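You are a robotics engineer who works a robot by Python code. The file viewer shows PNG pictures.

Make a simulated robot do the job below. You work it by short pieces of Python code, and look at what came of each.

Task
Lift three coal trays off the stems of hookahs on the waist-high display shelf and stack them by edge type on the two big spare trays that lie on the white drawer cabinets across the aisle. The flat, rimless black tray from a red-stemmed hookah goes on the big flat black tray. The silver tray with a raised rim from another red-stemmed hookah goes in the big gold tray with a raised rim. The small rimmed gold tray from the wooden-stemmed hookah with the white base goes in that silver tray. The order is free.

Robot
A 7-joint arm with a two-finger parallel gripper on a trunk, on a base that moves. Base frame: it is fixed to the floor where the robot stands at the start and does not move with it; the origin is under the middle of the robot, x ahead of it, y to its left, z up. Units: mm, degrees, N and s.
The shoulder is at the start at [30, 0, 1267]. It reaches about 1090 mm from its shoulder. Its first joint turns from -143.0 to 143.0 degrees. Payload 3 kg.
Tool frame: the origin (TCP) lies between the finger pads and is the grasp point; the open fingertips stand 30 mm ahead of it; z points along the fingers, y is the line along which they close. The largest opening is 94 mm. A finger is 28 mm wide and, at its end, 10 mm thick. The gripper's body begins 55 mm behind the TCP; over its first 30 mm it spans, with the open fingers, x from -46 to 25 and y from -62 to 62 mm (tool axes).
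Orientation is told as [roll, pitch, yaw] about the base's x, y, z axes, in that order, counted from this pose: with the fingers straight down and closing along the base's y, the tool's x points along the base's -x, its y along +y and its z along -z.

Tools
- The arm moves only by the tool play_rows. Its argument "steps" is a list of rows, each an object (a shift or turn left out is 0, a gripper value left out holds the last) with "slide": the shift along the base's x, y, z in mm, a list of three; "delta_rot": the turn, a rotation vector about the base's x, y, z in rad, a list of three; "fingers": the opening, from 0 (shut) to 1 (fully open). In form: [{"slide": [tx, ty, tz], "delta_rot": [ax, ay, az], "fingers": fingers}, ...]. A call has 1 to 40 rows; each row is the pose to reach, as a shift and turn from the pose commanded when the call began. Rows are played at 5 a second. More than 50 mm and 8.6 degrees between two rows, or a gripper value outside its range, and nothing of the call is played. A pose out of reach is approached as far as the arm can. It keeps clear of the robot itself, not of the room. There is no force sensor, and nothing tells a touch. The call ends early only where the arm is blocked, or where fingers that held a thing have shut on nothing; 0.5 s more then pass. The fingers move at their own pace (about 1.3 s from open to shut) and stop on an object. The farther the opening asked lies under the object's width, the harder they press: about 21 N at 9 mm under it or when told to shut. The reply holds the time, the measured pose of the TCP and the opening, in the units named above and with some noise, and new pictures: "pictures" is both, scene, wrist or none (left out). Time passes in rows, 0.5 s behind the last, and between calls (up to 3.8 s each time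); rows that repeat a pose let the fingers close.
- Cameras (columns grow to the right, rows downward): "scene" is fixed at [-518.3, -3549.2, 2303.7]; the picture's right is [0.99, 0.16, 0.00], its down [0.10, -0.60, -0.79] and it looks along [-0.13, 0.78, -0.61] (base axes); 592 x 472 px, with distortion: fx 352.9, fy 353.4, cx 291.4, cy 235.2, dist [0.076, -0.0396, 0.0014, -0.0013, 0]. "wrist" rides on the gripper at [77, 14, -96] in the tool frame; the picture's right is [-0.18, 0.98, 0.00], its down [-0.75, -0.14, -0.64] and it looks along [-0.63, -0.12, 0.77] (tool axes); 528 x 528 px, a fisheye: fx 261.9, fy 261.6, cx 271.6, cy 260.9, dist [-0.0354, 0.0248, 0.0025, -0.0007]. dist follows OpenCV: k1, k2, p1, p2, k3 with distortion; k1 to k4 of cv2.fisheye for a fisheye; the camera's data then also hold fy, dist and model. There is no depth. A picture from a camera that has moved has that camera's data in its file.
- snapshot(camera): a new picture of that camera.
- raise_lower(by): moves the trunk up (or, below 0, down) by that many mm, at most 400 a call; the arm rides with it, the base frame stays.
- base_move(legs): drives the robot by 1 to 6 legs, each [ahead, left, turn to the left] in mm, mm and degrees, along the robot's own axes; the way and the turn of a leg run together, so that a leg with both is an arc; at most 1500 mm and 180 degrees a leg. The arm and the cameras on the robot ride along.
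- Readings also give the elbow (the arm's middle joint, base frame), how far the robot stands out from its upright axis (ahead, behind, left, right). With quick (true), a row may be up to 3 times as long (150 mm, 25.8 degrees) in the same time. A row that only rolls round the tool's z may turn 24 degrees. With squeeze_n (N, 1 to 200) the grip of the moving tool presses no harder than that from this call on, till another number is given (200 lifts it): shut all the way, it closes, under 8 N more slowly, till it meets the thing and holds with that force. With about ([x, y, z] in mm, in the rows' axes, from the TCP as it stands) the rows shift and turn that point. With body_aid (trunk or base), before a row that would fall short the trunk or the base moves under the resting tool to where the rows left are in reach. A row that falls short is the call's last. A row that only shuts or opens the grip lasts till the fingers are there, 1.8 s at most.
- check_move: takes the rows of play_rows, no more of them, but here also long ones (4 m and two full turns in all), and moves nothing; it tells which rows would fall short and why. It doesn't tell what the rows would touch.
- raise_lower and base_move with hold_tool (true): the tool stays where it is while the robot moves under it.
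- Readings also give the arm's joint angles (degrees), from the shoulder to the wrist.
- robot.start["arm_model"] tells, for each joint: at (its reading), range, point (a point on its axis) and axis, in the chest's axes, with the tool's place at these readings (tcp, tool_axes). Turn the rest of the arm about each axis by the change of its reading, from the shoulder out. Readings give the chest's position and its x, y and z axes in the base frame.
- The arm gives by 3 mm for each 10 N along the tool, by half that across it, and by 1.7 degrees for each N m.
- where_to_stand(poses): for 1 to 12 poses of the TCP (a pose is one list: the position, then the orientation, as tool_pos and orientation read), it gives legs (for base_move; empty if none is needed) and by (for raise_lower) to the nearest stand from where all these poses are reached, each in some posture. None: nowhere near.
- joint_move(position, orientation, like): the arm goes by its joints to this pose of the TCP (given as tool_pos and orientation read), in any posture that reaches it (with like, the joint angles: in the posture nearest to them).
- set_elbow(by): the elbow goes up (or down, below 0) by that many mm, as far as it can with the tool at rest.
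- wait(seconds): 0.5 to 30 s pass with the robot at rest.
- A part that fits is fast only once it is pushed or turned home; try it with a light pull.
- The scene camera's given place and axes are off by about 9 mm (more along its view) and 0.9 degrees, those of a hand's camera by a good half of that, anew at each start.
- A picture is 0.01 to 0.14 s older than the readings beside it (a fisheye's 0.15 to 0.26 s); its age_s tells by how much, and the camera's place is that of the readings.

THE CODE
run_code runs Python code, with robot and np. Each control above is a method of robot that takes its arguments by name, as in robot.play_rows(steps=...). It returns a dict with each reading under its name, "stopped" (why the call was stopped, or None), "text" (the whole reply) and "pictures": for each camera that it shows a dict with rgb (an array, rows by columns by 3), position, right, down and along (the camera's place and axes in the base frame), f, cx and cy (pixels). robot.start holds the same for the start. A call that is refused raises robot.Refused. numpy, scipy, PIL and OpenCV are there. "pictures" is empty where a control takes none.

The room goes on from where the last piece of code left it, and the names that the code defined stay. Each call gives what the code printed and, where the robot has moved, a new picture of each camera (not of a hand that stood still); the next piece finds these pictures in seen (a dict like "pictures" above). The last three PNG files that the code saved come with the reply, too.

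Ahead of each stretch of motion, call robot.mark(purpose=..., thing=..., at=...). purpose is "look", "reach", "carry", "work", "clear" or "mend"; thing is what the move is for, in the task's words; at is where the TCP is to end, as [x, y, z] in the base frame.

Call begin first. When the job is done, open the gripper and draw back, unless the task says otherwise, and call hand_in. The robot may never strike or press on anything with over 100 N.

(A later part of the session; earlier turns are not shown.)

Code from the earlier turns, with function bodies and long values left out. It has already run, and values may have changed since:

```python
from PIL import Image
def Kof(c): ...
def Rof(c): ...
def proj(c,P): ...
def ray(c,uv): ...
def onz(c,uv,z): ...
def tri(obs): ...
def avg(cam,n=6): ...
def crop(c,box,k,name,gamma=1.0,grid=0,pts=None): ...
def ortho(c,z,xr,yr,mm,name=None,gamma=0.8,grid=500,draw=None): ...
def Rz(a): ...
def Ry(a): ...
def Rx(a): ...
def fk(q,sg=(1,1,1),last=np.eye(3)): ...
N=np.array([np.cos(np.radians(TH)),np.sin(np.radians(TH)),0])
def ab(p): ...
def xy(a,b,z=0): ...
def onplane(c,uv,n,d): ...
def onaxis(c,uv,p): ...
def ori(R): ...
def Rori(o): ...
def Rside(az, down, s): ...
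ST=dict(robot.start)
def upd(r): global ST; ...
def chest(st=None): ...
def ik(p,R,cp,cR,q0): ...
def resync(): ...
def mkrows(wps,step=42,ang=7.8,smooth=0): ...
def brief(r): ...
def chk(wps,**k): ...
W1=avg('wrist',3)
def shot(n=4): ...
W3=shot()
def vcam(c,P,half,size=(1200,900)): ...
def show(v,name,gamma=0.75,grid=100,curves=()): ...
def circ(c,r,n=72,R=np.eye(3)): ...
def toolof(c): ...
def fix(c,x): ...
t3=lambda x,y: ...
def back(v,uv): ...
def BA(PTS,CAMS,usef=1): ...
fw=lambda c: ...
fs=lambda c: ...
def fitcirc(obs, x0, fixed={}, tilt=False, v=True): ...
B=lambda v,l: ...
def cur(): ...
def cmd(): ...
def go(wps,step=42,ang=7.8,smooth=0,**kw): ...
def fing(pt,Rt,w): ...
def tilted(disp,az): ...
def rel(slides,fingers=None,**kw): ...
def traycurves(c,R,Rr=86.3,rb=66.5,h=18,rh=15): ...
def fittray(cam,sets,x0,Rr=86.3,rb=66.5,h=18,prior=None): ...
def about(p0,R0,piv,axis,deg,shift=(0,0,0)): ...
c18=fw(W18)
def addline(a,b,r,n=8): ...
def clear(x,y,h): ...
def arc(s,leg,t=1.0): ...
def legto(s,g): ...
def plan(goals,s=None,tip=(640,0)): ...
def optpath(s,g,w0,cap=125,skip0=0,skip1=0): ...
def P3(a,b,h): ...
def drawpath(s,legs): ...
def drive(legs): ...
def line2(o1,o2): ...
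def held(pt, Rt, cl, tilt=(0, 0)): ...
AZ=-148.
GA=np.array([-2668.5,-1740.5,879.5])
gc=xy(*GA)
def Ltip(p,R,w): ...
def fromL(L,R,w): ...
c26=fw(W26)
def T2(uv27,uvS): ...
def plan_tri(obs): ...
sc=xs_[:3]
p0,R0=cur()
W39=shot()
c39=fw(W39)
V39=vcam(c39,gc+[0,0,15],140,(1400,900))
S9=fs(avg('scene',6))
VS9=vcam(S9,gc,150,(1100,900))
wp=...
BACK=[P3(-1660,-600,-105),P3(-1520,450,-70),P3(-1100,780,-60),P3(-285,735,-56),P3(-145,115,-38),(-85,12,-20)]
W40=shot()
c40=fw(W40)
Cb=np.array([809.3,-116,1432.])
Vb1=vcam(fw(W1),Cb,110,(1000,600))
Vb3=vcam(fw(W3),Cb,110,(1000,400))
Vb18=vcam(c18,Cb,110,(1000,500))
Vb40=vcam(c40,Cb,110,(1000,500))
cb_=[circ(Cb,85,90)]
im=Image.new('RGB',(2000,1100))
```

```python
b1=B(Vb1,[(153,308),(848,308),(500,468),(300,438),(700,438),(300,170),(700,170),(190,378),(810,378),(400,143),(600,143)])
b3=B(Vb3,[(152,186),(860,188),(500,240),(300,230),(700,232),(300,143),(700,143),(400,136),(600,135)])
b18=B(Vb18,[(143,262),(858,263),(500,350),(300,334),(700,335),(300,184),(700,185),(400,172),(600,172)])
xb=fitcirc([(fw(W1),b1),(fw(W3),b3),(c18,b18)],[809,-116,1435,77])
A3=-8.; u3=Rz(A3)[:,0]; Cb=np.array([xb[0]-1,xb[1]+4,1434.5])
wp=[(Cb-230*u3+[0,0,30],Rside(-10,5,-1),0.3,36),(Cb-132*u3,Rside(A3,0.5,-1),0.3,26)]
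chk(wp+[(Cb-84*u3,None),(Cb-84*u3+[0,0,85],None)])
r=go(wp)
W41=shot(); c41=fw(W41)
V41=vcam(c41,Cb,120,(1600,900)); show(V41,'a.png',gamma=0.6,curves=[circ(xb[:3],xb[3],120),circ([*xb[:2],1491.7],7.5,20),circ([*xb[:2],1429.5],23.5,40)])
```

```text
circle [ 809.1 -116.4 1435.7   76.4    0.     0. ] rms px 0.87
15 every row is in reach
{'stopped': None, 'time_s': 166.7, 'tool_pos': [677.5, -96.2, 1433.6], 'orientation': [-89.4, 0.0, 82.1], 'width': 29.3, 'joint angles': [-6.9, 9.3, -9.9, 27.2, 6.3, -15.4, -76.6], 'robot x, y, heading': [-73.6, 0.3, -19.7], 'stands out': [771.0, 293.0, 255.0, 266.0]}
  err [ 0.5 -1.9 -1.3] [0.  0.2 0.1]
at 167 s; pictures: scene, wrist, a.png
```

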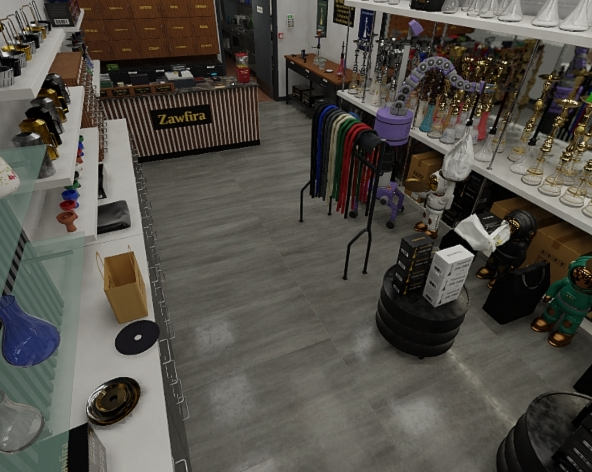

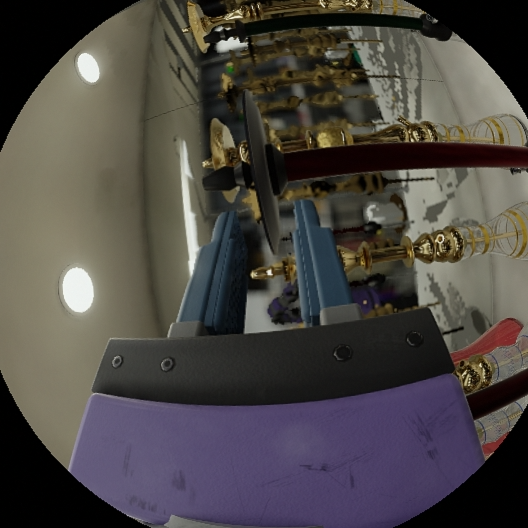

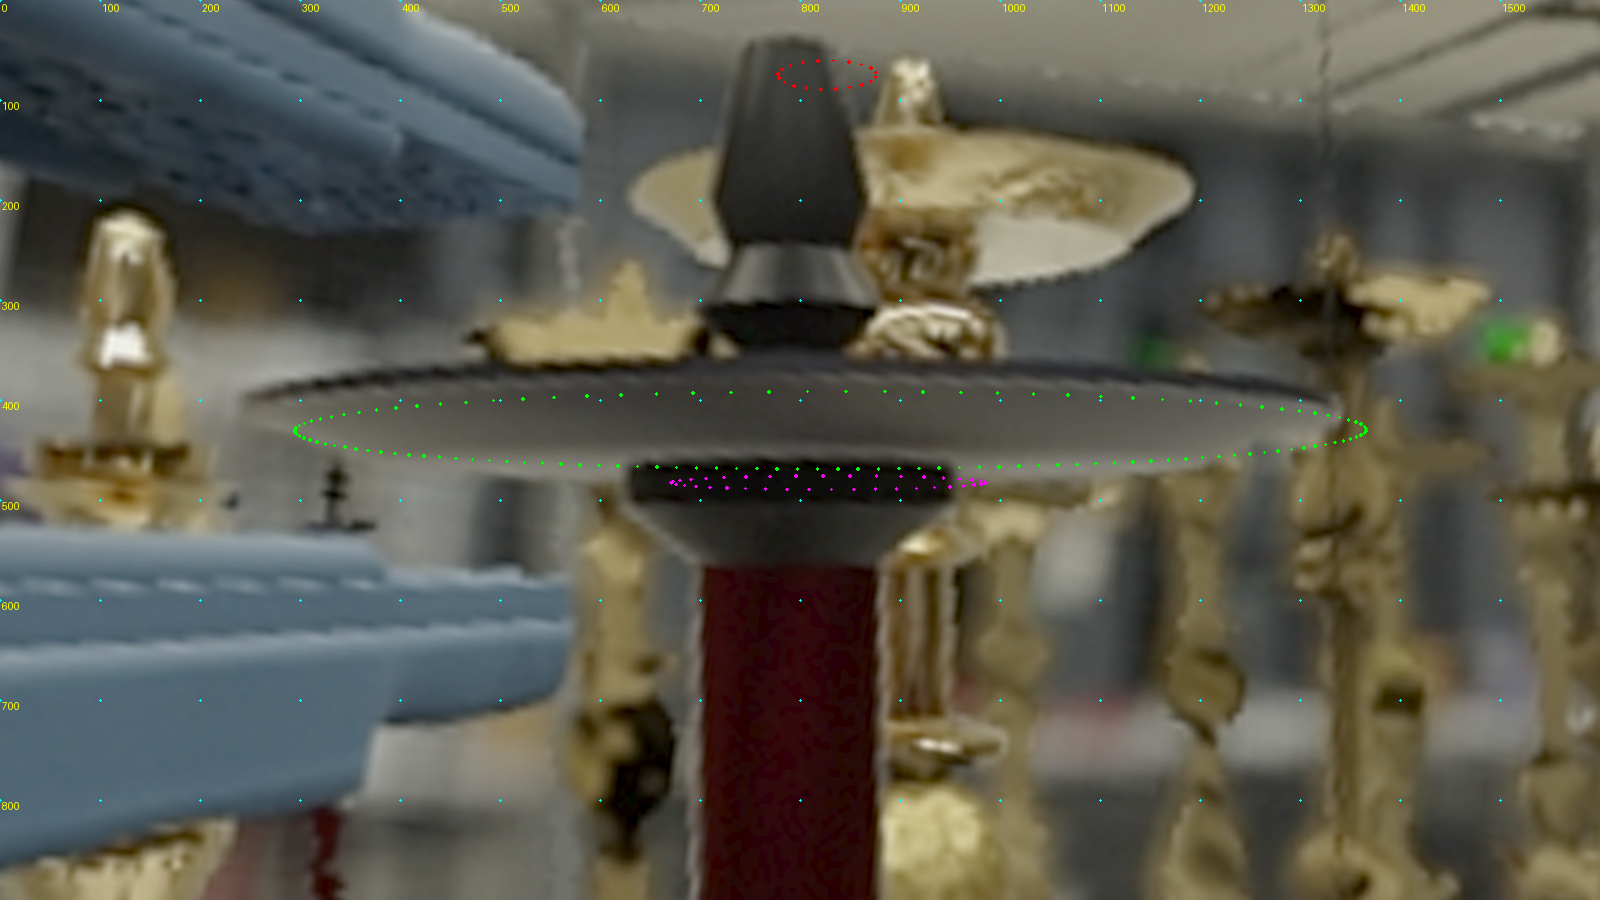

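```python
b41=B(V41,[(238,412),(1343,415),(790,364),(600,368),(1000,367),(400,381),(1200,383),(1100,470),(560,474)])
xb2=fitcirc([(c41,b41)],xb[:4],fixed={3:76.4},tilt=True)
print(plan_tri([(V41,(789,230)),(Vb40,(462,150))]), onaxis(V41,(789,465),xb2[:2]),onaxis(V41,(789,52),xb2[:2]))
Cb=np.array([xb2[0],xb2[1],1437.0]); G=Cb-81*u3; print(G)
robot.mark(purpose='reach',thing='flat, rimless black tray',at=[float(x) for x in G])
r=go([(G,Rside(A3,1.0,-1),0.17,11)])
W42=shot(); c42=fw(W42); pt,Rt=toolof(W42)
cb_=[circ(xb2[:3],76.4,120),circ([*xb2[:2],1494.5],7.5,20),circ([*xb2[:2],1432],23.5,40)]
V42=vcam(c42,Cb-20*u3,125,(1600,900)); show(V42,'a.png',gamma=0.6,curves=cb_)
```

```text
circle [ 799.  -112.7 1435.3   76.4   -0.4    1.6] rms px 0.09
[1470.5   28.9] [ 799.  -112.7 1431.8] [ 799.  -112.6 1492.5]
[ 718.8 -101.5 1437. ]
{'stopped': None, 'time_s': 167.9, 'tool_pos': [718.9, -99.5, 1437.2], 'orientation': [-89.4, 0.0, 82.1], 'width': 15.7, 'joint angles': [-4.5, 11.2, -10.6, 24.0, 7.3, -13.3, -77.9], 'robot x, y, heading': [-73.7, 0.3, -19.7], 'stands out': [811.0, 293.0, 255.0, 266.0]}
  err [0.2 1.  1.6] [-0.  -0.4  0.1]
at 168 s; pictures: scene, wrist, a.png
```

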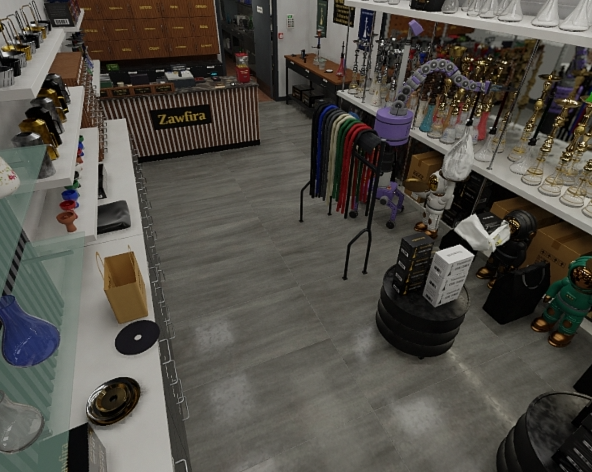

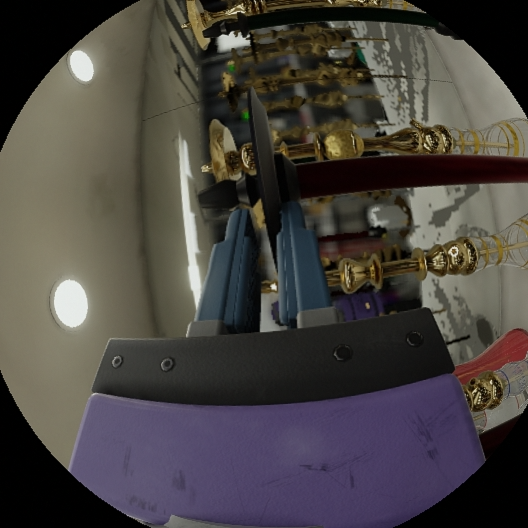

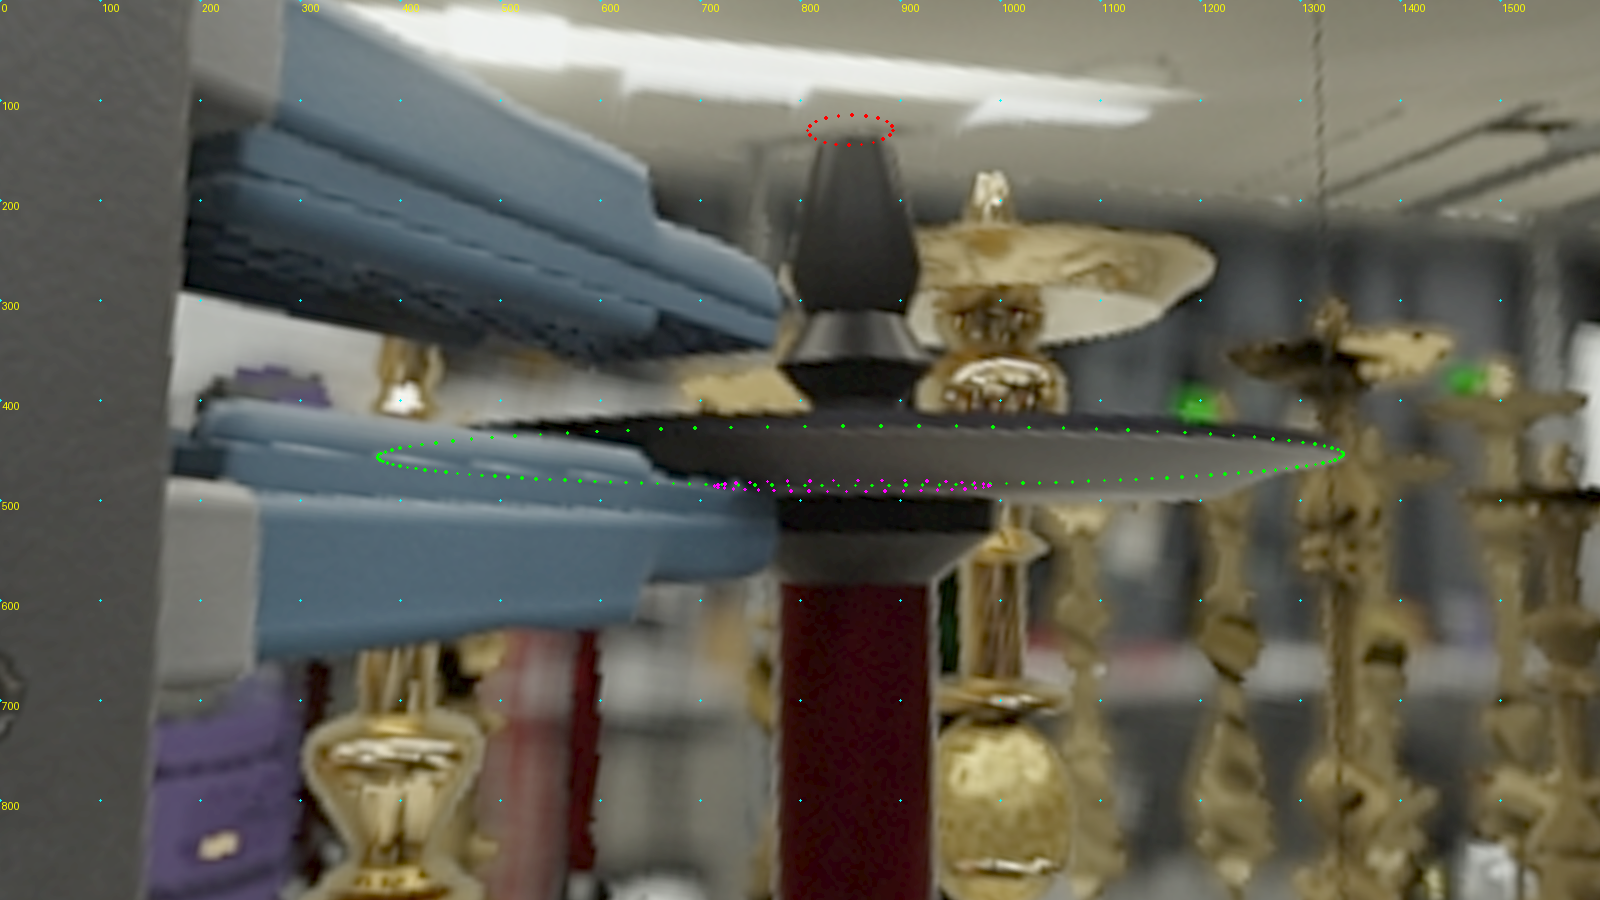

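```python
b42=B(V42,[(1343,450),(860,418),(700,420),(560,426),(1000,420),(1150,426),(1270,438)])
xb3=fitcirc([(c42,b42)],xb2[:4],fixed={3:76.4,0:xb2[0],1:xb2[1]},tilt=True)
xb4=fitcirc([(c42,b42)],xb2[:4],fixed={3:76.4,0:xb2[0],1:xb2[1]})
print(plan_tri([(V41,(789,230)),(V42,(855,300))]))
und=onaxis(V42,(855,497),xb2[:2]); top=onaxis(V42,(855,147),xb2[:2]); print(und,top)
print('tool',pt,'centre',Rt.T@(xb4[:3]-pt),'edge',Rt.T@(xb4[:3]-76*u3-pt),'underside',Rt.T@(und-55*u3-pt))
```

```text
circle [ 799.  -112.7 1435.4   76.4    0.2    0.6] rms px 0.23
circle [ 799.  -112.7 1436.    76.4    0.     0. ] rms px 0.48
[ 811.4 -110. ]
[ 799.2 -113.3 1430.2] [ 799.2 -113.5 1491.5]
tool [ 719.  -100.5 1438.6] centre [ 1.2  1.7 81. ] edge [1.  2.5 5. ] underside [ 1.6  8.1 26.3]
at 168 s; pictures: none, as the robot has not moved
```

```python
sl=[float(x) for x in (3.5*u3+[0,0,-4.5])]
r=upd(robot.play_rows(steps=[{'slide':sl},{'slide':sl},{'slide':sl,'fingers':0.0}],squeeze_n=15)); brief(r)
robot.snapshot(camera='wrist')
W43=shot(); c43=fw(W43); print(toolof(W43)[0])
cb_=[circ(xb4[:3],76.4,120),circ([*xb2[:2],1491.5],7.5,20),circ([*xb2[:2],1430.2],23.5,40)]
V43=vcam(c43,Cb-20*u3,125,(1600,900)); show(V43,'a.png',gamma=0.6,curves=cb_)
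```

```text
{'stopped': None, 'time_s': 170.0, 'tool_pos': [721.7, -99.8, 1433.0], 'orientation': [-89.1, 0.0, 82.1], 'width': 5.3, 'joint angles': [-4.3, 11.5, -10.7, 23.8, 7.5, -13.2, -78.1], 'robot x, y, heading': [-73.7, 0.3, -19.7], 'stands out': [814.0, 293.0, 255.0, 266.0]}
[ 721.4 -101.  1433.3]
at 170 s; pictures: scene, wrist, a.png
```

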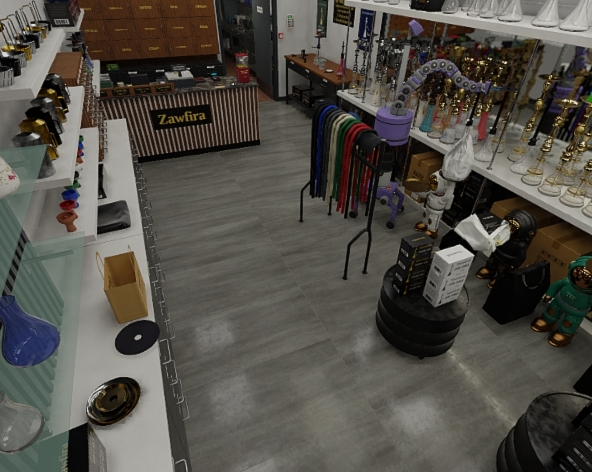

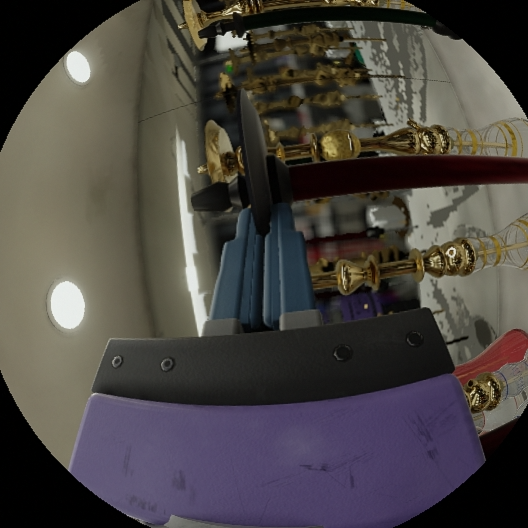

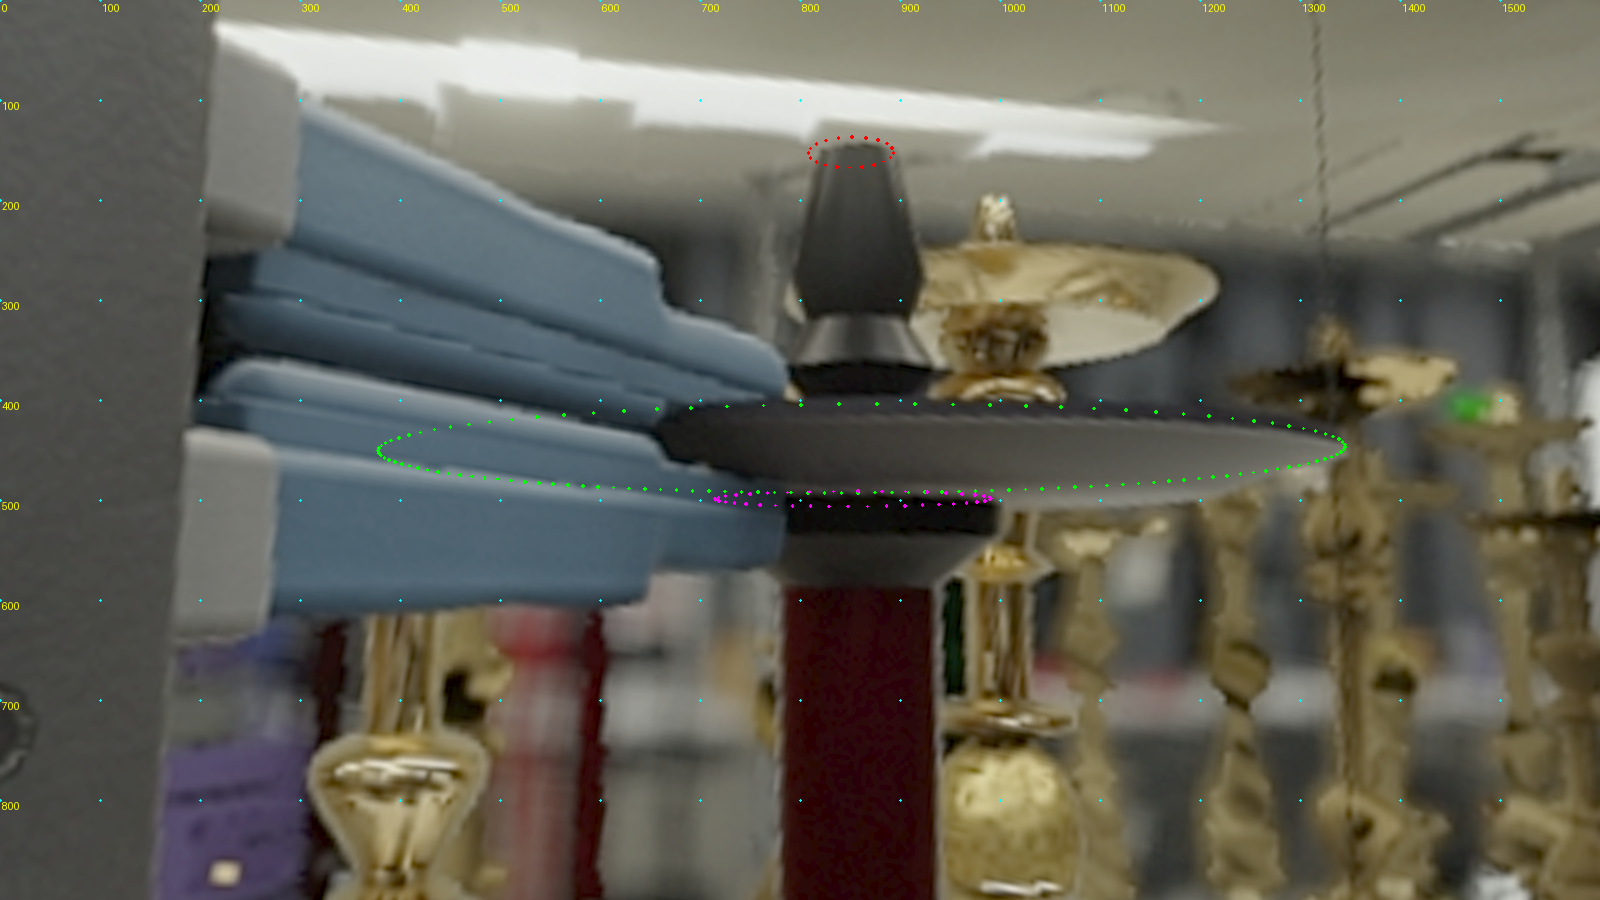

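```python
robot.mark(purpose='carry',thing='flat, rimless black tray',at=[-1345,-2535,900])
rel([[0,0,k] for k in (3,7,11,15,19,23,28,33)])
W44=shot(); c44=fw(W44); print(toolof(W44)[0])
V44=vcam(c44,Cb-20*u3+[0,0,15],125,(1600,900)); show(V44,'a.png',gamma=0.6,curves=[cb_[0]+[0,0,33]]+cb_[1:])
```

```text
{'stopped': None, 'time_s': 172.1, 'tool_pos': [722.4, -99.3, 1466.7], 'orientation': [-89.0, 0.1, 82.1], 'width': 5.3, 'joint angles': [-3.9, 10.7, -10.5, 23.0, 6.0, -11.4, -77.2], 'robot x, y, heading': [-73.7, 0.3, -19.7], 'stands out': [814.0, 293.0, 255.0, 266.0]}
[ 720.8 -100.9 1466.4]
at 172 s; pictures: scene, wrist, a.png
```

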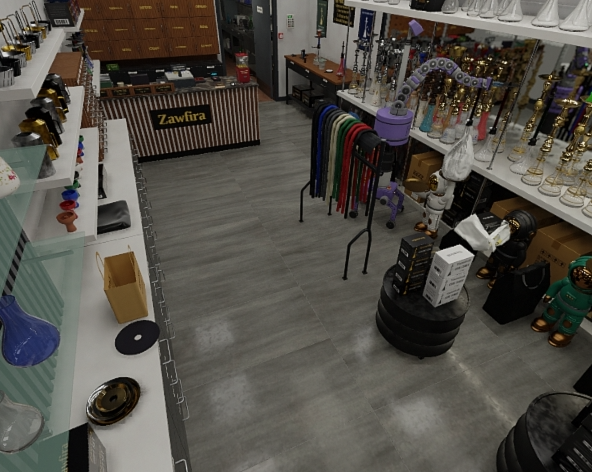

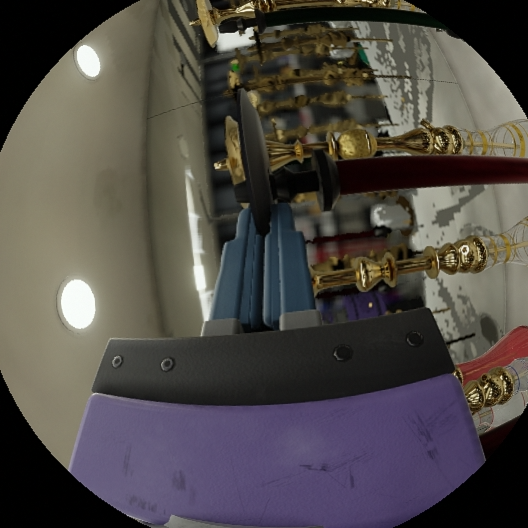

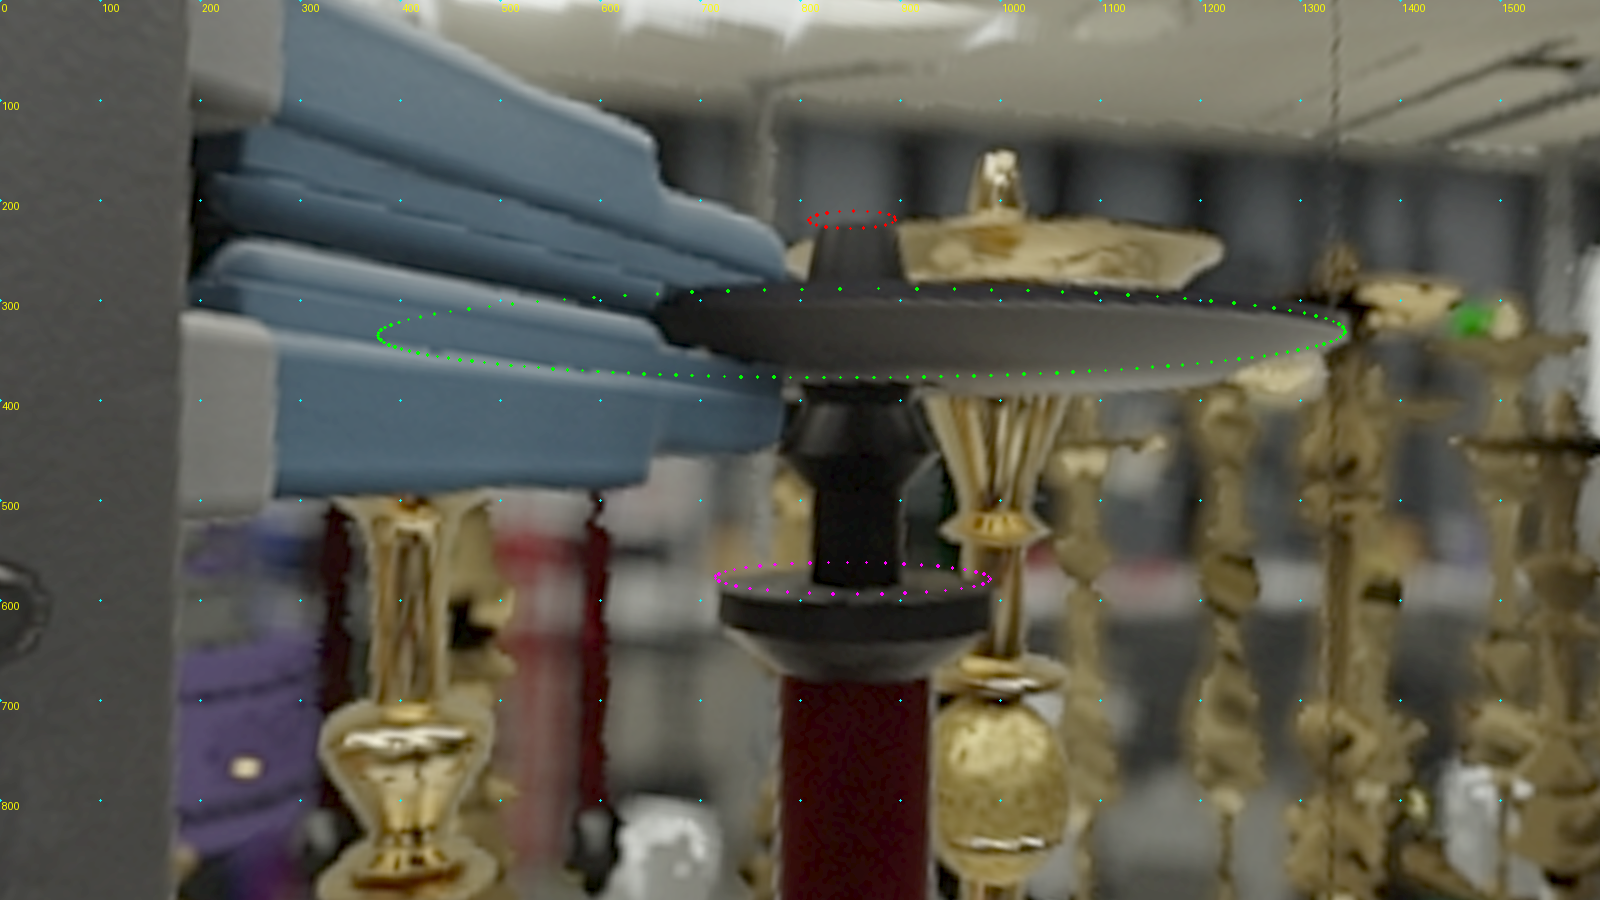

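```python
bp=onz(S9,(137.3,336.7),862)[0]; g_s=onz(S9,(114.5,401.3),862)[0]; bp=bp+(xy(*GA)-g_s)*[1,1,0]; print(bp,ab(bp),'bag',ab(onz(S9,[(147,314.5),(119,323)],860)))
p0,R0=cur(); bx,by,bh=ST['robot x, y, heading']; carry=np.array([bx,by,1540])+530*Rz(bh)[:,0]
wp=[(p0+[0,0,32],R0,0,9),(p0+[0,0,55],R0,0,14),(p0-25*u3+[0,0,66],R0,0,22),(carry,Rside(bh,3,-1),0,34)]
chk(wp); r=go(wp,squeeze_n=200)
W45=shot(2); crop(W45,(0,0,528,528),2,'a.png',0.7)
```

```text
[-1407.2 -2583.9   862. ] [-2562.7 -1445.6   862. ] bag [[-2515.7 -1312.3   860. ]
 [-2646.4 -1312.2   860. ]]
17 every row is in reach
{'stopped': None, 'time_s': 175.9, 'tool_pos': [426.0, -178.8, 1540.3], 'orientation': [-87.5, 0.0, 70.3], 'width': 4.6, 'joint angles': [0.0, -5.0, -5.0, 36.4, -4.6, -12.7, -76.9], 'robot x, y, heading': [-73.8, 0.3, -19.7], 'stands out': [561.0, 295.0, 255.0, 266.0]}
  err [ 1.3 -1.   0.5] [-0.1 -0.3 -0. ]
at 176 s; pictures: scene, wrist, a.png
```

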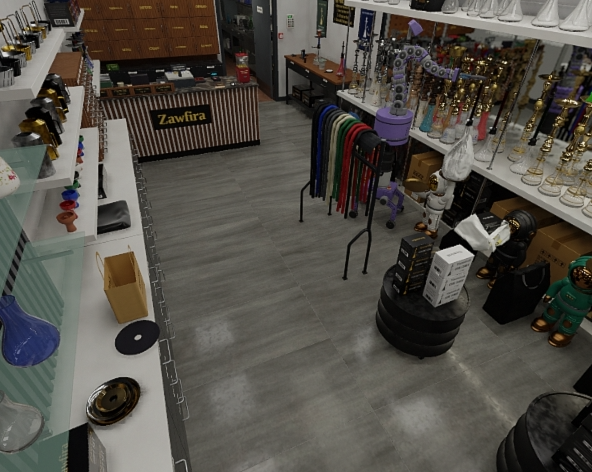

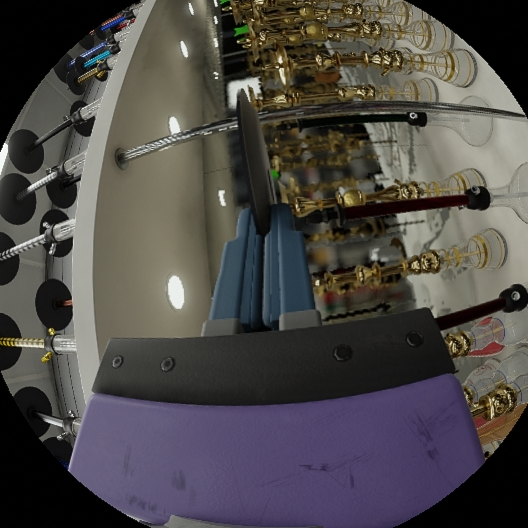

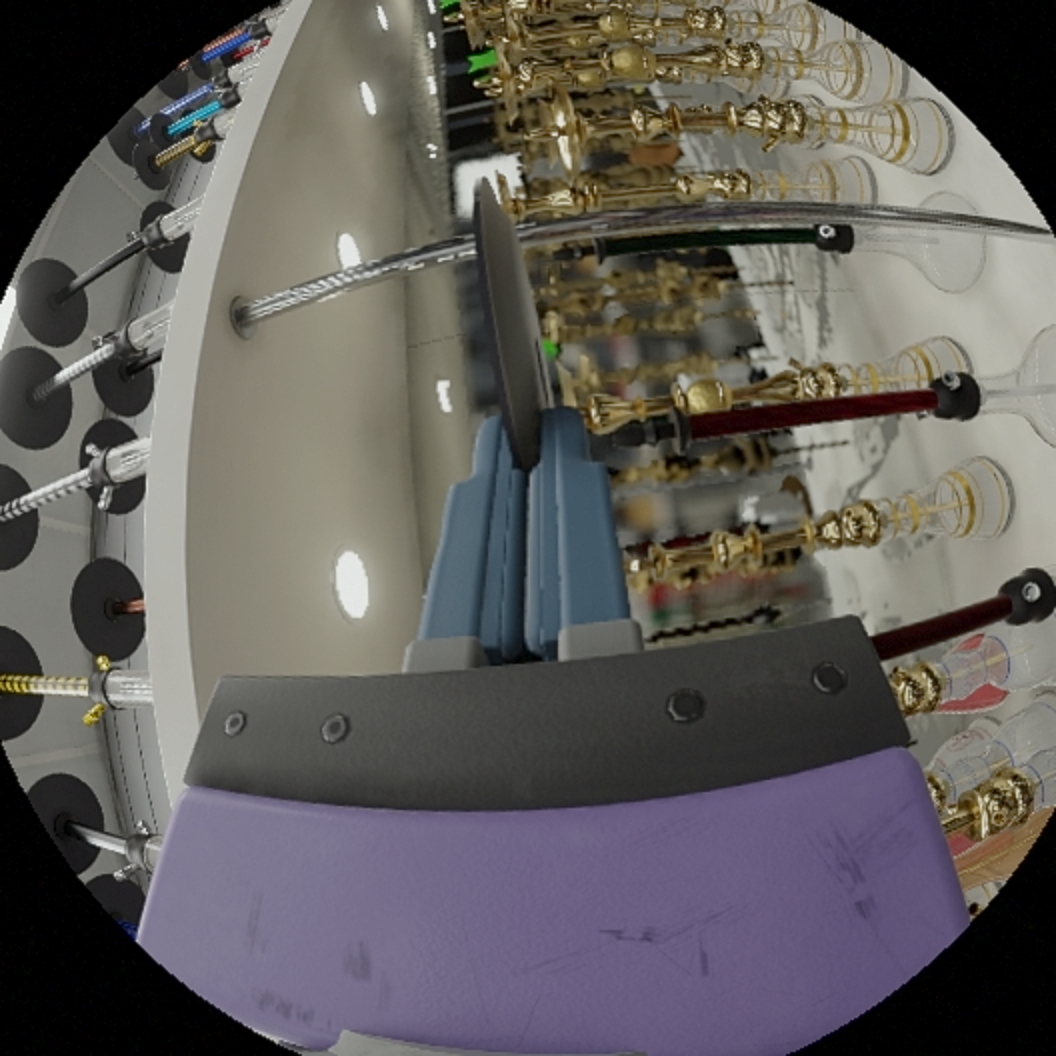

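```python
OUT3=[P3(-135,115,-39),P3(-270,735,-56),P3(-1100,780,-60),P3(-1490,430,-76),P3(-1630,-500,-112),P3(-1750,-1460,-148)]
r=drive(plan(OUT3[:2],tip=(690,0)))
if not r['stopped']: r=drive(plan(OUT3[2:5],tip=(690,0)))
if not r['stopped']: r=drive(plan(OUT3[5:],tip=(690,0)))
print(ab(np.r_[ST['robot x, y, heading'][:2],0]))
W46=shot(); S10=fs(avg('scene',5))
pt,Rt=toolof(W46); cH,RH=held(pt,Rt,np.array([0,-3.,78.]))
show(vcam(S10,cH,150,(1200,700)),'b.png',curves=[circ(cH,76.4,90,RH),circ(cH-3*RH[:,2],15,24,RH),fing(pt,Rt,5)])
```

```text
[-101.3  -27.3  -19.3] -> (-175, 26, -39) clear 96 [-606.6  -89.6] at [-144.6   14.4  -33. ] tip a 90..365
[-636.3  -20.   -17. ] -> (-618, 480, -56) clear 91 [-606.6  -89.6] at [-523.7  358.7  -51.9] tip a -246..90
{'stopped': None, 'time_s': 180.7, 'tool_pos': [-320.2, 34.3, 1540.4], 'orientation': [-87.5, 0.0, 33.7], 'width': 4.6, 'joint angles': [0.0, -5.0, -5.0, 36.4, -4.5, -12.7, -76.9], 'robot x, y, heading': [-615.5, 477.6, -56.1], 'stands out': [560.0, 295.0, 271.0, 252.0]}
[ -48.4 -830.9   -3.9] -> (-1346, 79, -60) clear 147 [-724.4 -252.2] at [-814.3  362.7  -57.2] tip a -1124..-246
[ 414.3 -324.3  -16. ] -> (-1491, -425, -76) clear 111 [-917.1 -272. ] at [-1375.8   -81.5   -65. ] tip a -1703..-1124
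[848.7 440.5 -36. ] -> (-1117, -1288, -112) clear 186 [-917.1 -272. ] at [-1301.2  -693.8   -88.4] tip a -2188..-1703
{'stopped': None, 'time_s': 192.9, 'tool_pos': [-1346.7, -1783.3, 1540.1], 'orientation': [-87.4, 0.0, -23.1], 'width': 4.6, 'joint angles': [0.0, -5.0, -5.0, 36.4, -4.5, -12.7, -76.9], 'robot x, y, heading': [-1138.9, -1296.8, -112.8], 'stands out': [561.0, 293.0, 270.0, 266.0]}
[390.1 904.1 -35.2] -> (-710, -2166, -148) clear 306 [ -398.6 -1129.7] at [-1007.4 -1452.2  -120.1] tip a -2440..-2217
{'stopped': None, 'time_s': 198.5, 'tool_pos': [-1157.1, -2450.6, 1540.7], 'orientation': [-87.4, 0.0, -57.8], 'width': 4.6, 'joint angles': [-0.1, -5.0, -5.0, 36.4, -4.4, -12.7, -76.9], 'robot x, y, heading': [-708.6, -2170.8, -147.3], 'stands out': [561.0, 285.0, 262.0, 266.0]}
[-1751.3 -1465.4     0. ]
at 199 s; pictures: scene, wrist, b.png
```

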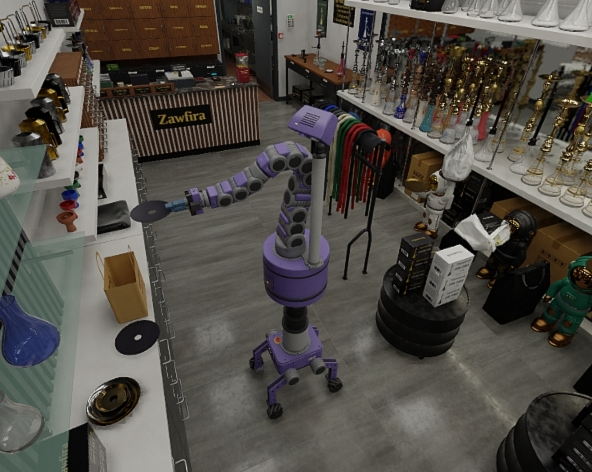

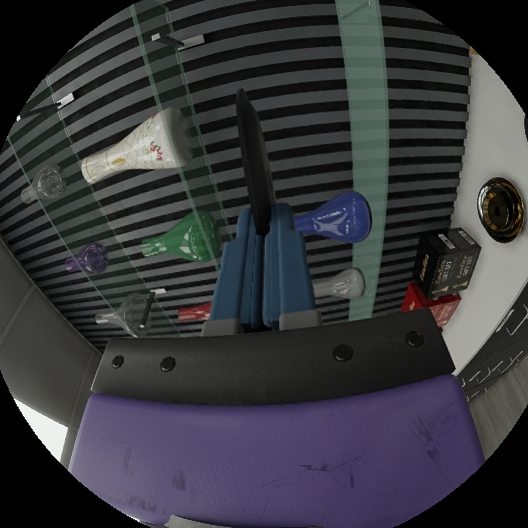

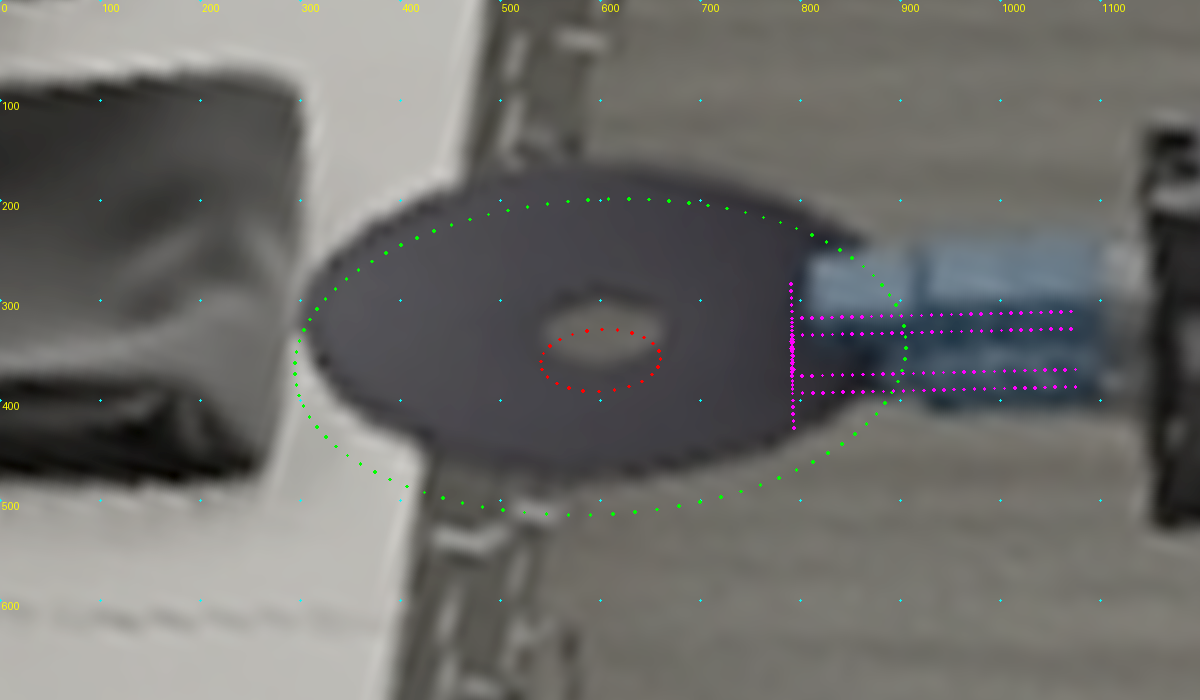

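```python
print('handles',ab(onplane(c26,[(487,255),(470,305)],N,-2445)),'edge',ab(onz(c26,[(437,100),(435,200)],860)))
wp=[(xy(-2360,-1468,1410),Rside(AZ,7,-1)),(xy(-2395,-1470,1290),Rside(AZ,10,-1)),(xy(-2400,-1470,1170),Rside(AZ,12,-1)),(xy(-2405,-1465,1040),Rside(AZ,13,-1))]
chk(wp+[(xy(-2485,-1446,895),Rside(AZ,12,-1))],smooth=1)
r=go(wp,smooth=1,step=38)
W47=shot(); c47=fw(W47); bc=np.array([bp[0],bp[1],865.])
V47=vcam(c47,bc,190,(1400,1000)); show(V47,'a.png',curves=[circ(bc,100,120)])
```

```text
handles [[-2445.  -1913.6   670. ]
 [-2445.  -2135.2   556.4]] edge [[-2488.4 -1682.1   860. ]
 [-2482.9 -1766.1   860. ]]
17 every row is in reach
{'stopped': None, 'time_s': 202.3, 'tool_pos': [-1264.0, -2517.8, 1040.7], 'orientation': [-77.2, 0.0, -58.1], 'width': 4.6, 'joint angles': [0.7, 22.5, -2.6, 32.1, 4.1, -30.9, -86.8], 'robot x, y, heading': [-708.7, -2170.7, -147.3], 'stands out': [688.0, 285.0, 262.0, 266.0]}
  err [ 0.3 -2.1  0.4] [ 0.   0.1 -0.2]
at 202 s; pictures: scene, wrist, a.png
```

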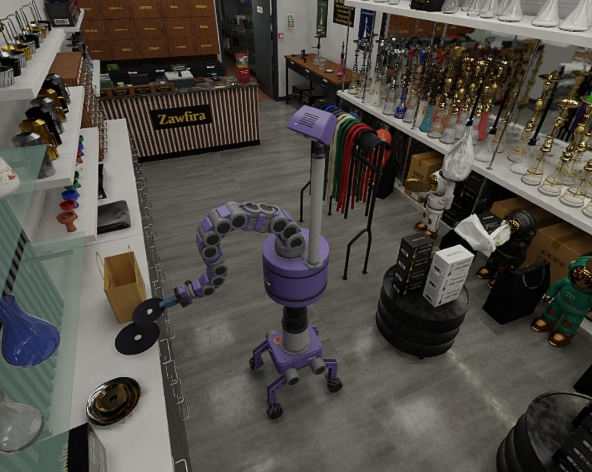

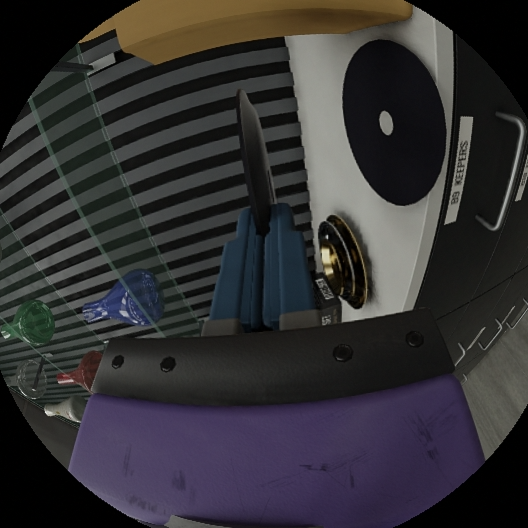

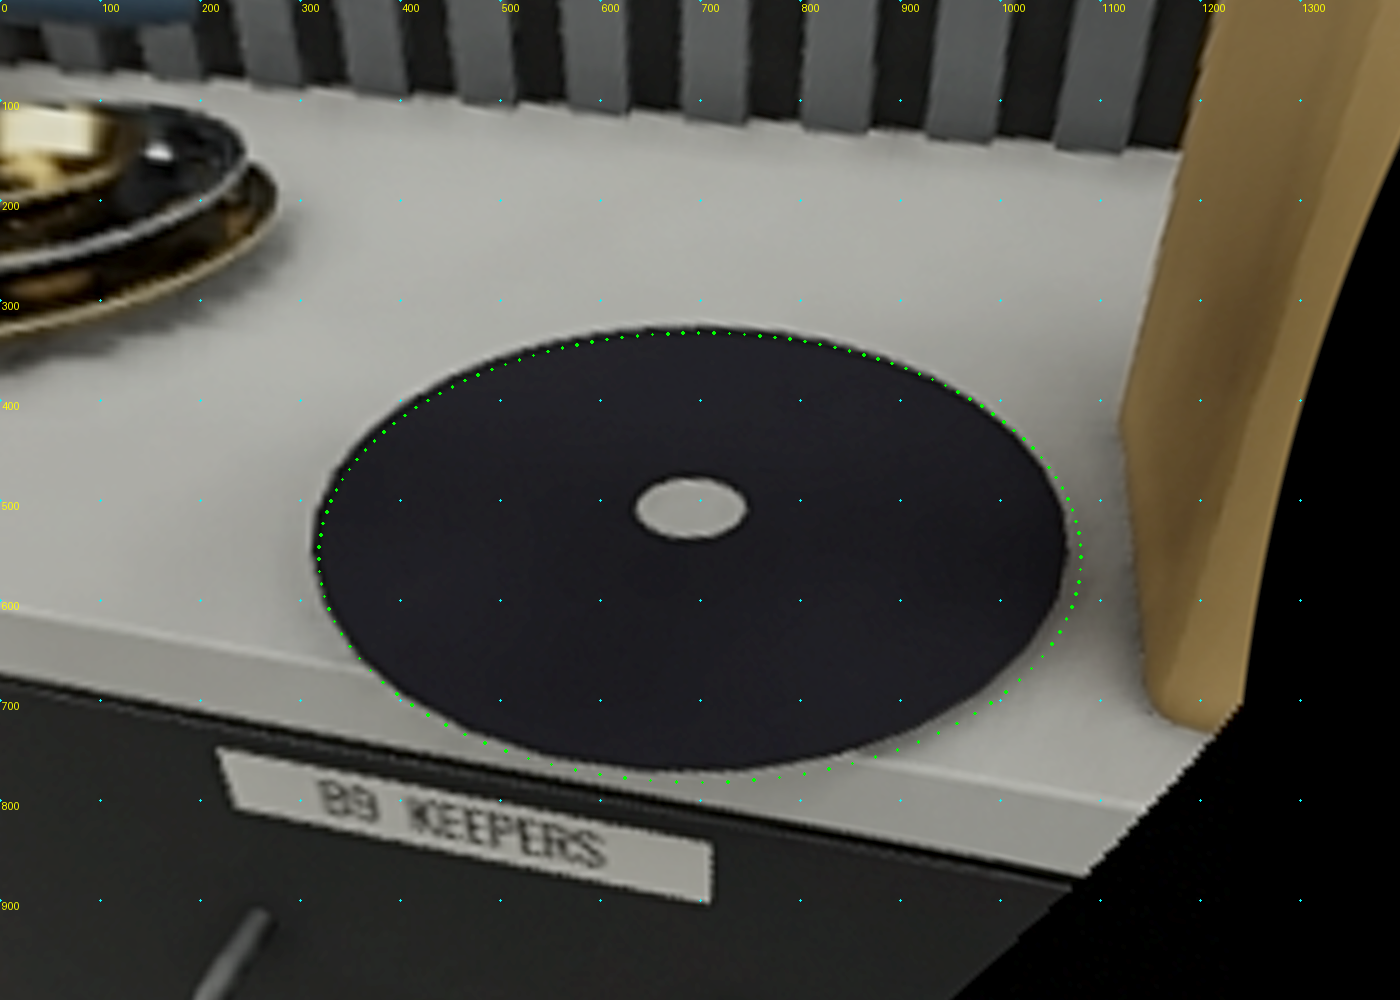

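```python
k47=B(V47,[(312,550),(1069,550),(690,326),(690,771),(480,367),(900,361),(400,694),(980,692),(360,440),(1020,438),(540,753),(840,750)])
xk=fitcirc([(c47,k47)],[*bc,100],fixed={3:100}); ka=ab(xk[:3]); print(ka)
R=Rside(AZ,12,-1); tp=xy(ka[0]+78.5,ka[1],896)
robot.mark(purpose='carry',thing='flat, rimless black tray',at=[float(x) for x in tp])
r=go([(tp+[0,0,60]+18*N,R,None,32),(tp+[0,0,16]+1*N,R,None,18)])
W48=shot(); c48=fw(W48); pt,Rt=toolof(W48); print(ab(pt),ab(ST['tool_pos']))
V48=vcam(c48,bc+[0,0,15]+20*N,160,(1500,800)); show(V48,'a.png',gamma=0.6,curves=[circ(xk[:3],100,120)])
S11=fs(avg('scene',4)); cH,RH=held(pt,Rt,np.array([0,-3.,80.]))
show(vcam(S11,bc,170,(1100,900)),'b.png',gamma=0.55,curves=[circ(cH,76.4,90,RH),circ(cH-3*RH[:,2],15,24,RH),circ(xk[:3],100,120)])
```

```text
circle [-1407.1 -2587.2   866.1   100.      0.      0. ] rms px 0.25
[-2564.3 -1448.5   866.1]
{'stopped': None, 'time_s': 204.3, 'tool_pos': [-1340.9, -2542.9, 912.0], 'orientation': [-78.1, -0.1, -58.1], 'width': 4.6, 'joint angles': [7.5, 31.4, -4.1, 21.7, 1.3, -26.4, -90.5], 'robot x, y, heading': [-708.7, -2170.7, -147.3], 'stands out': [767.0, 285.0, 262.0, 266.0]}
  err [-0.3  1.  -2.4] [-0.1  0.  -0.2]
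[-2484.5 -1447.5   909.6] [-2484.7 -1445.9   912. ]
at 204 s; pictures: scene, wrist, a.png, b.png
```

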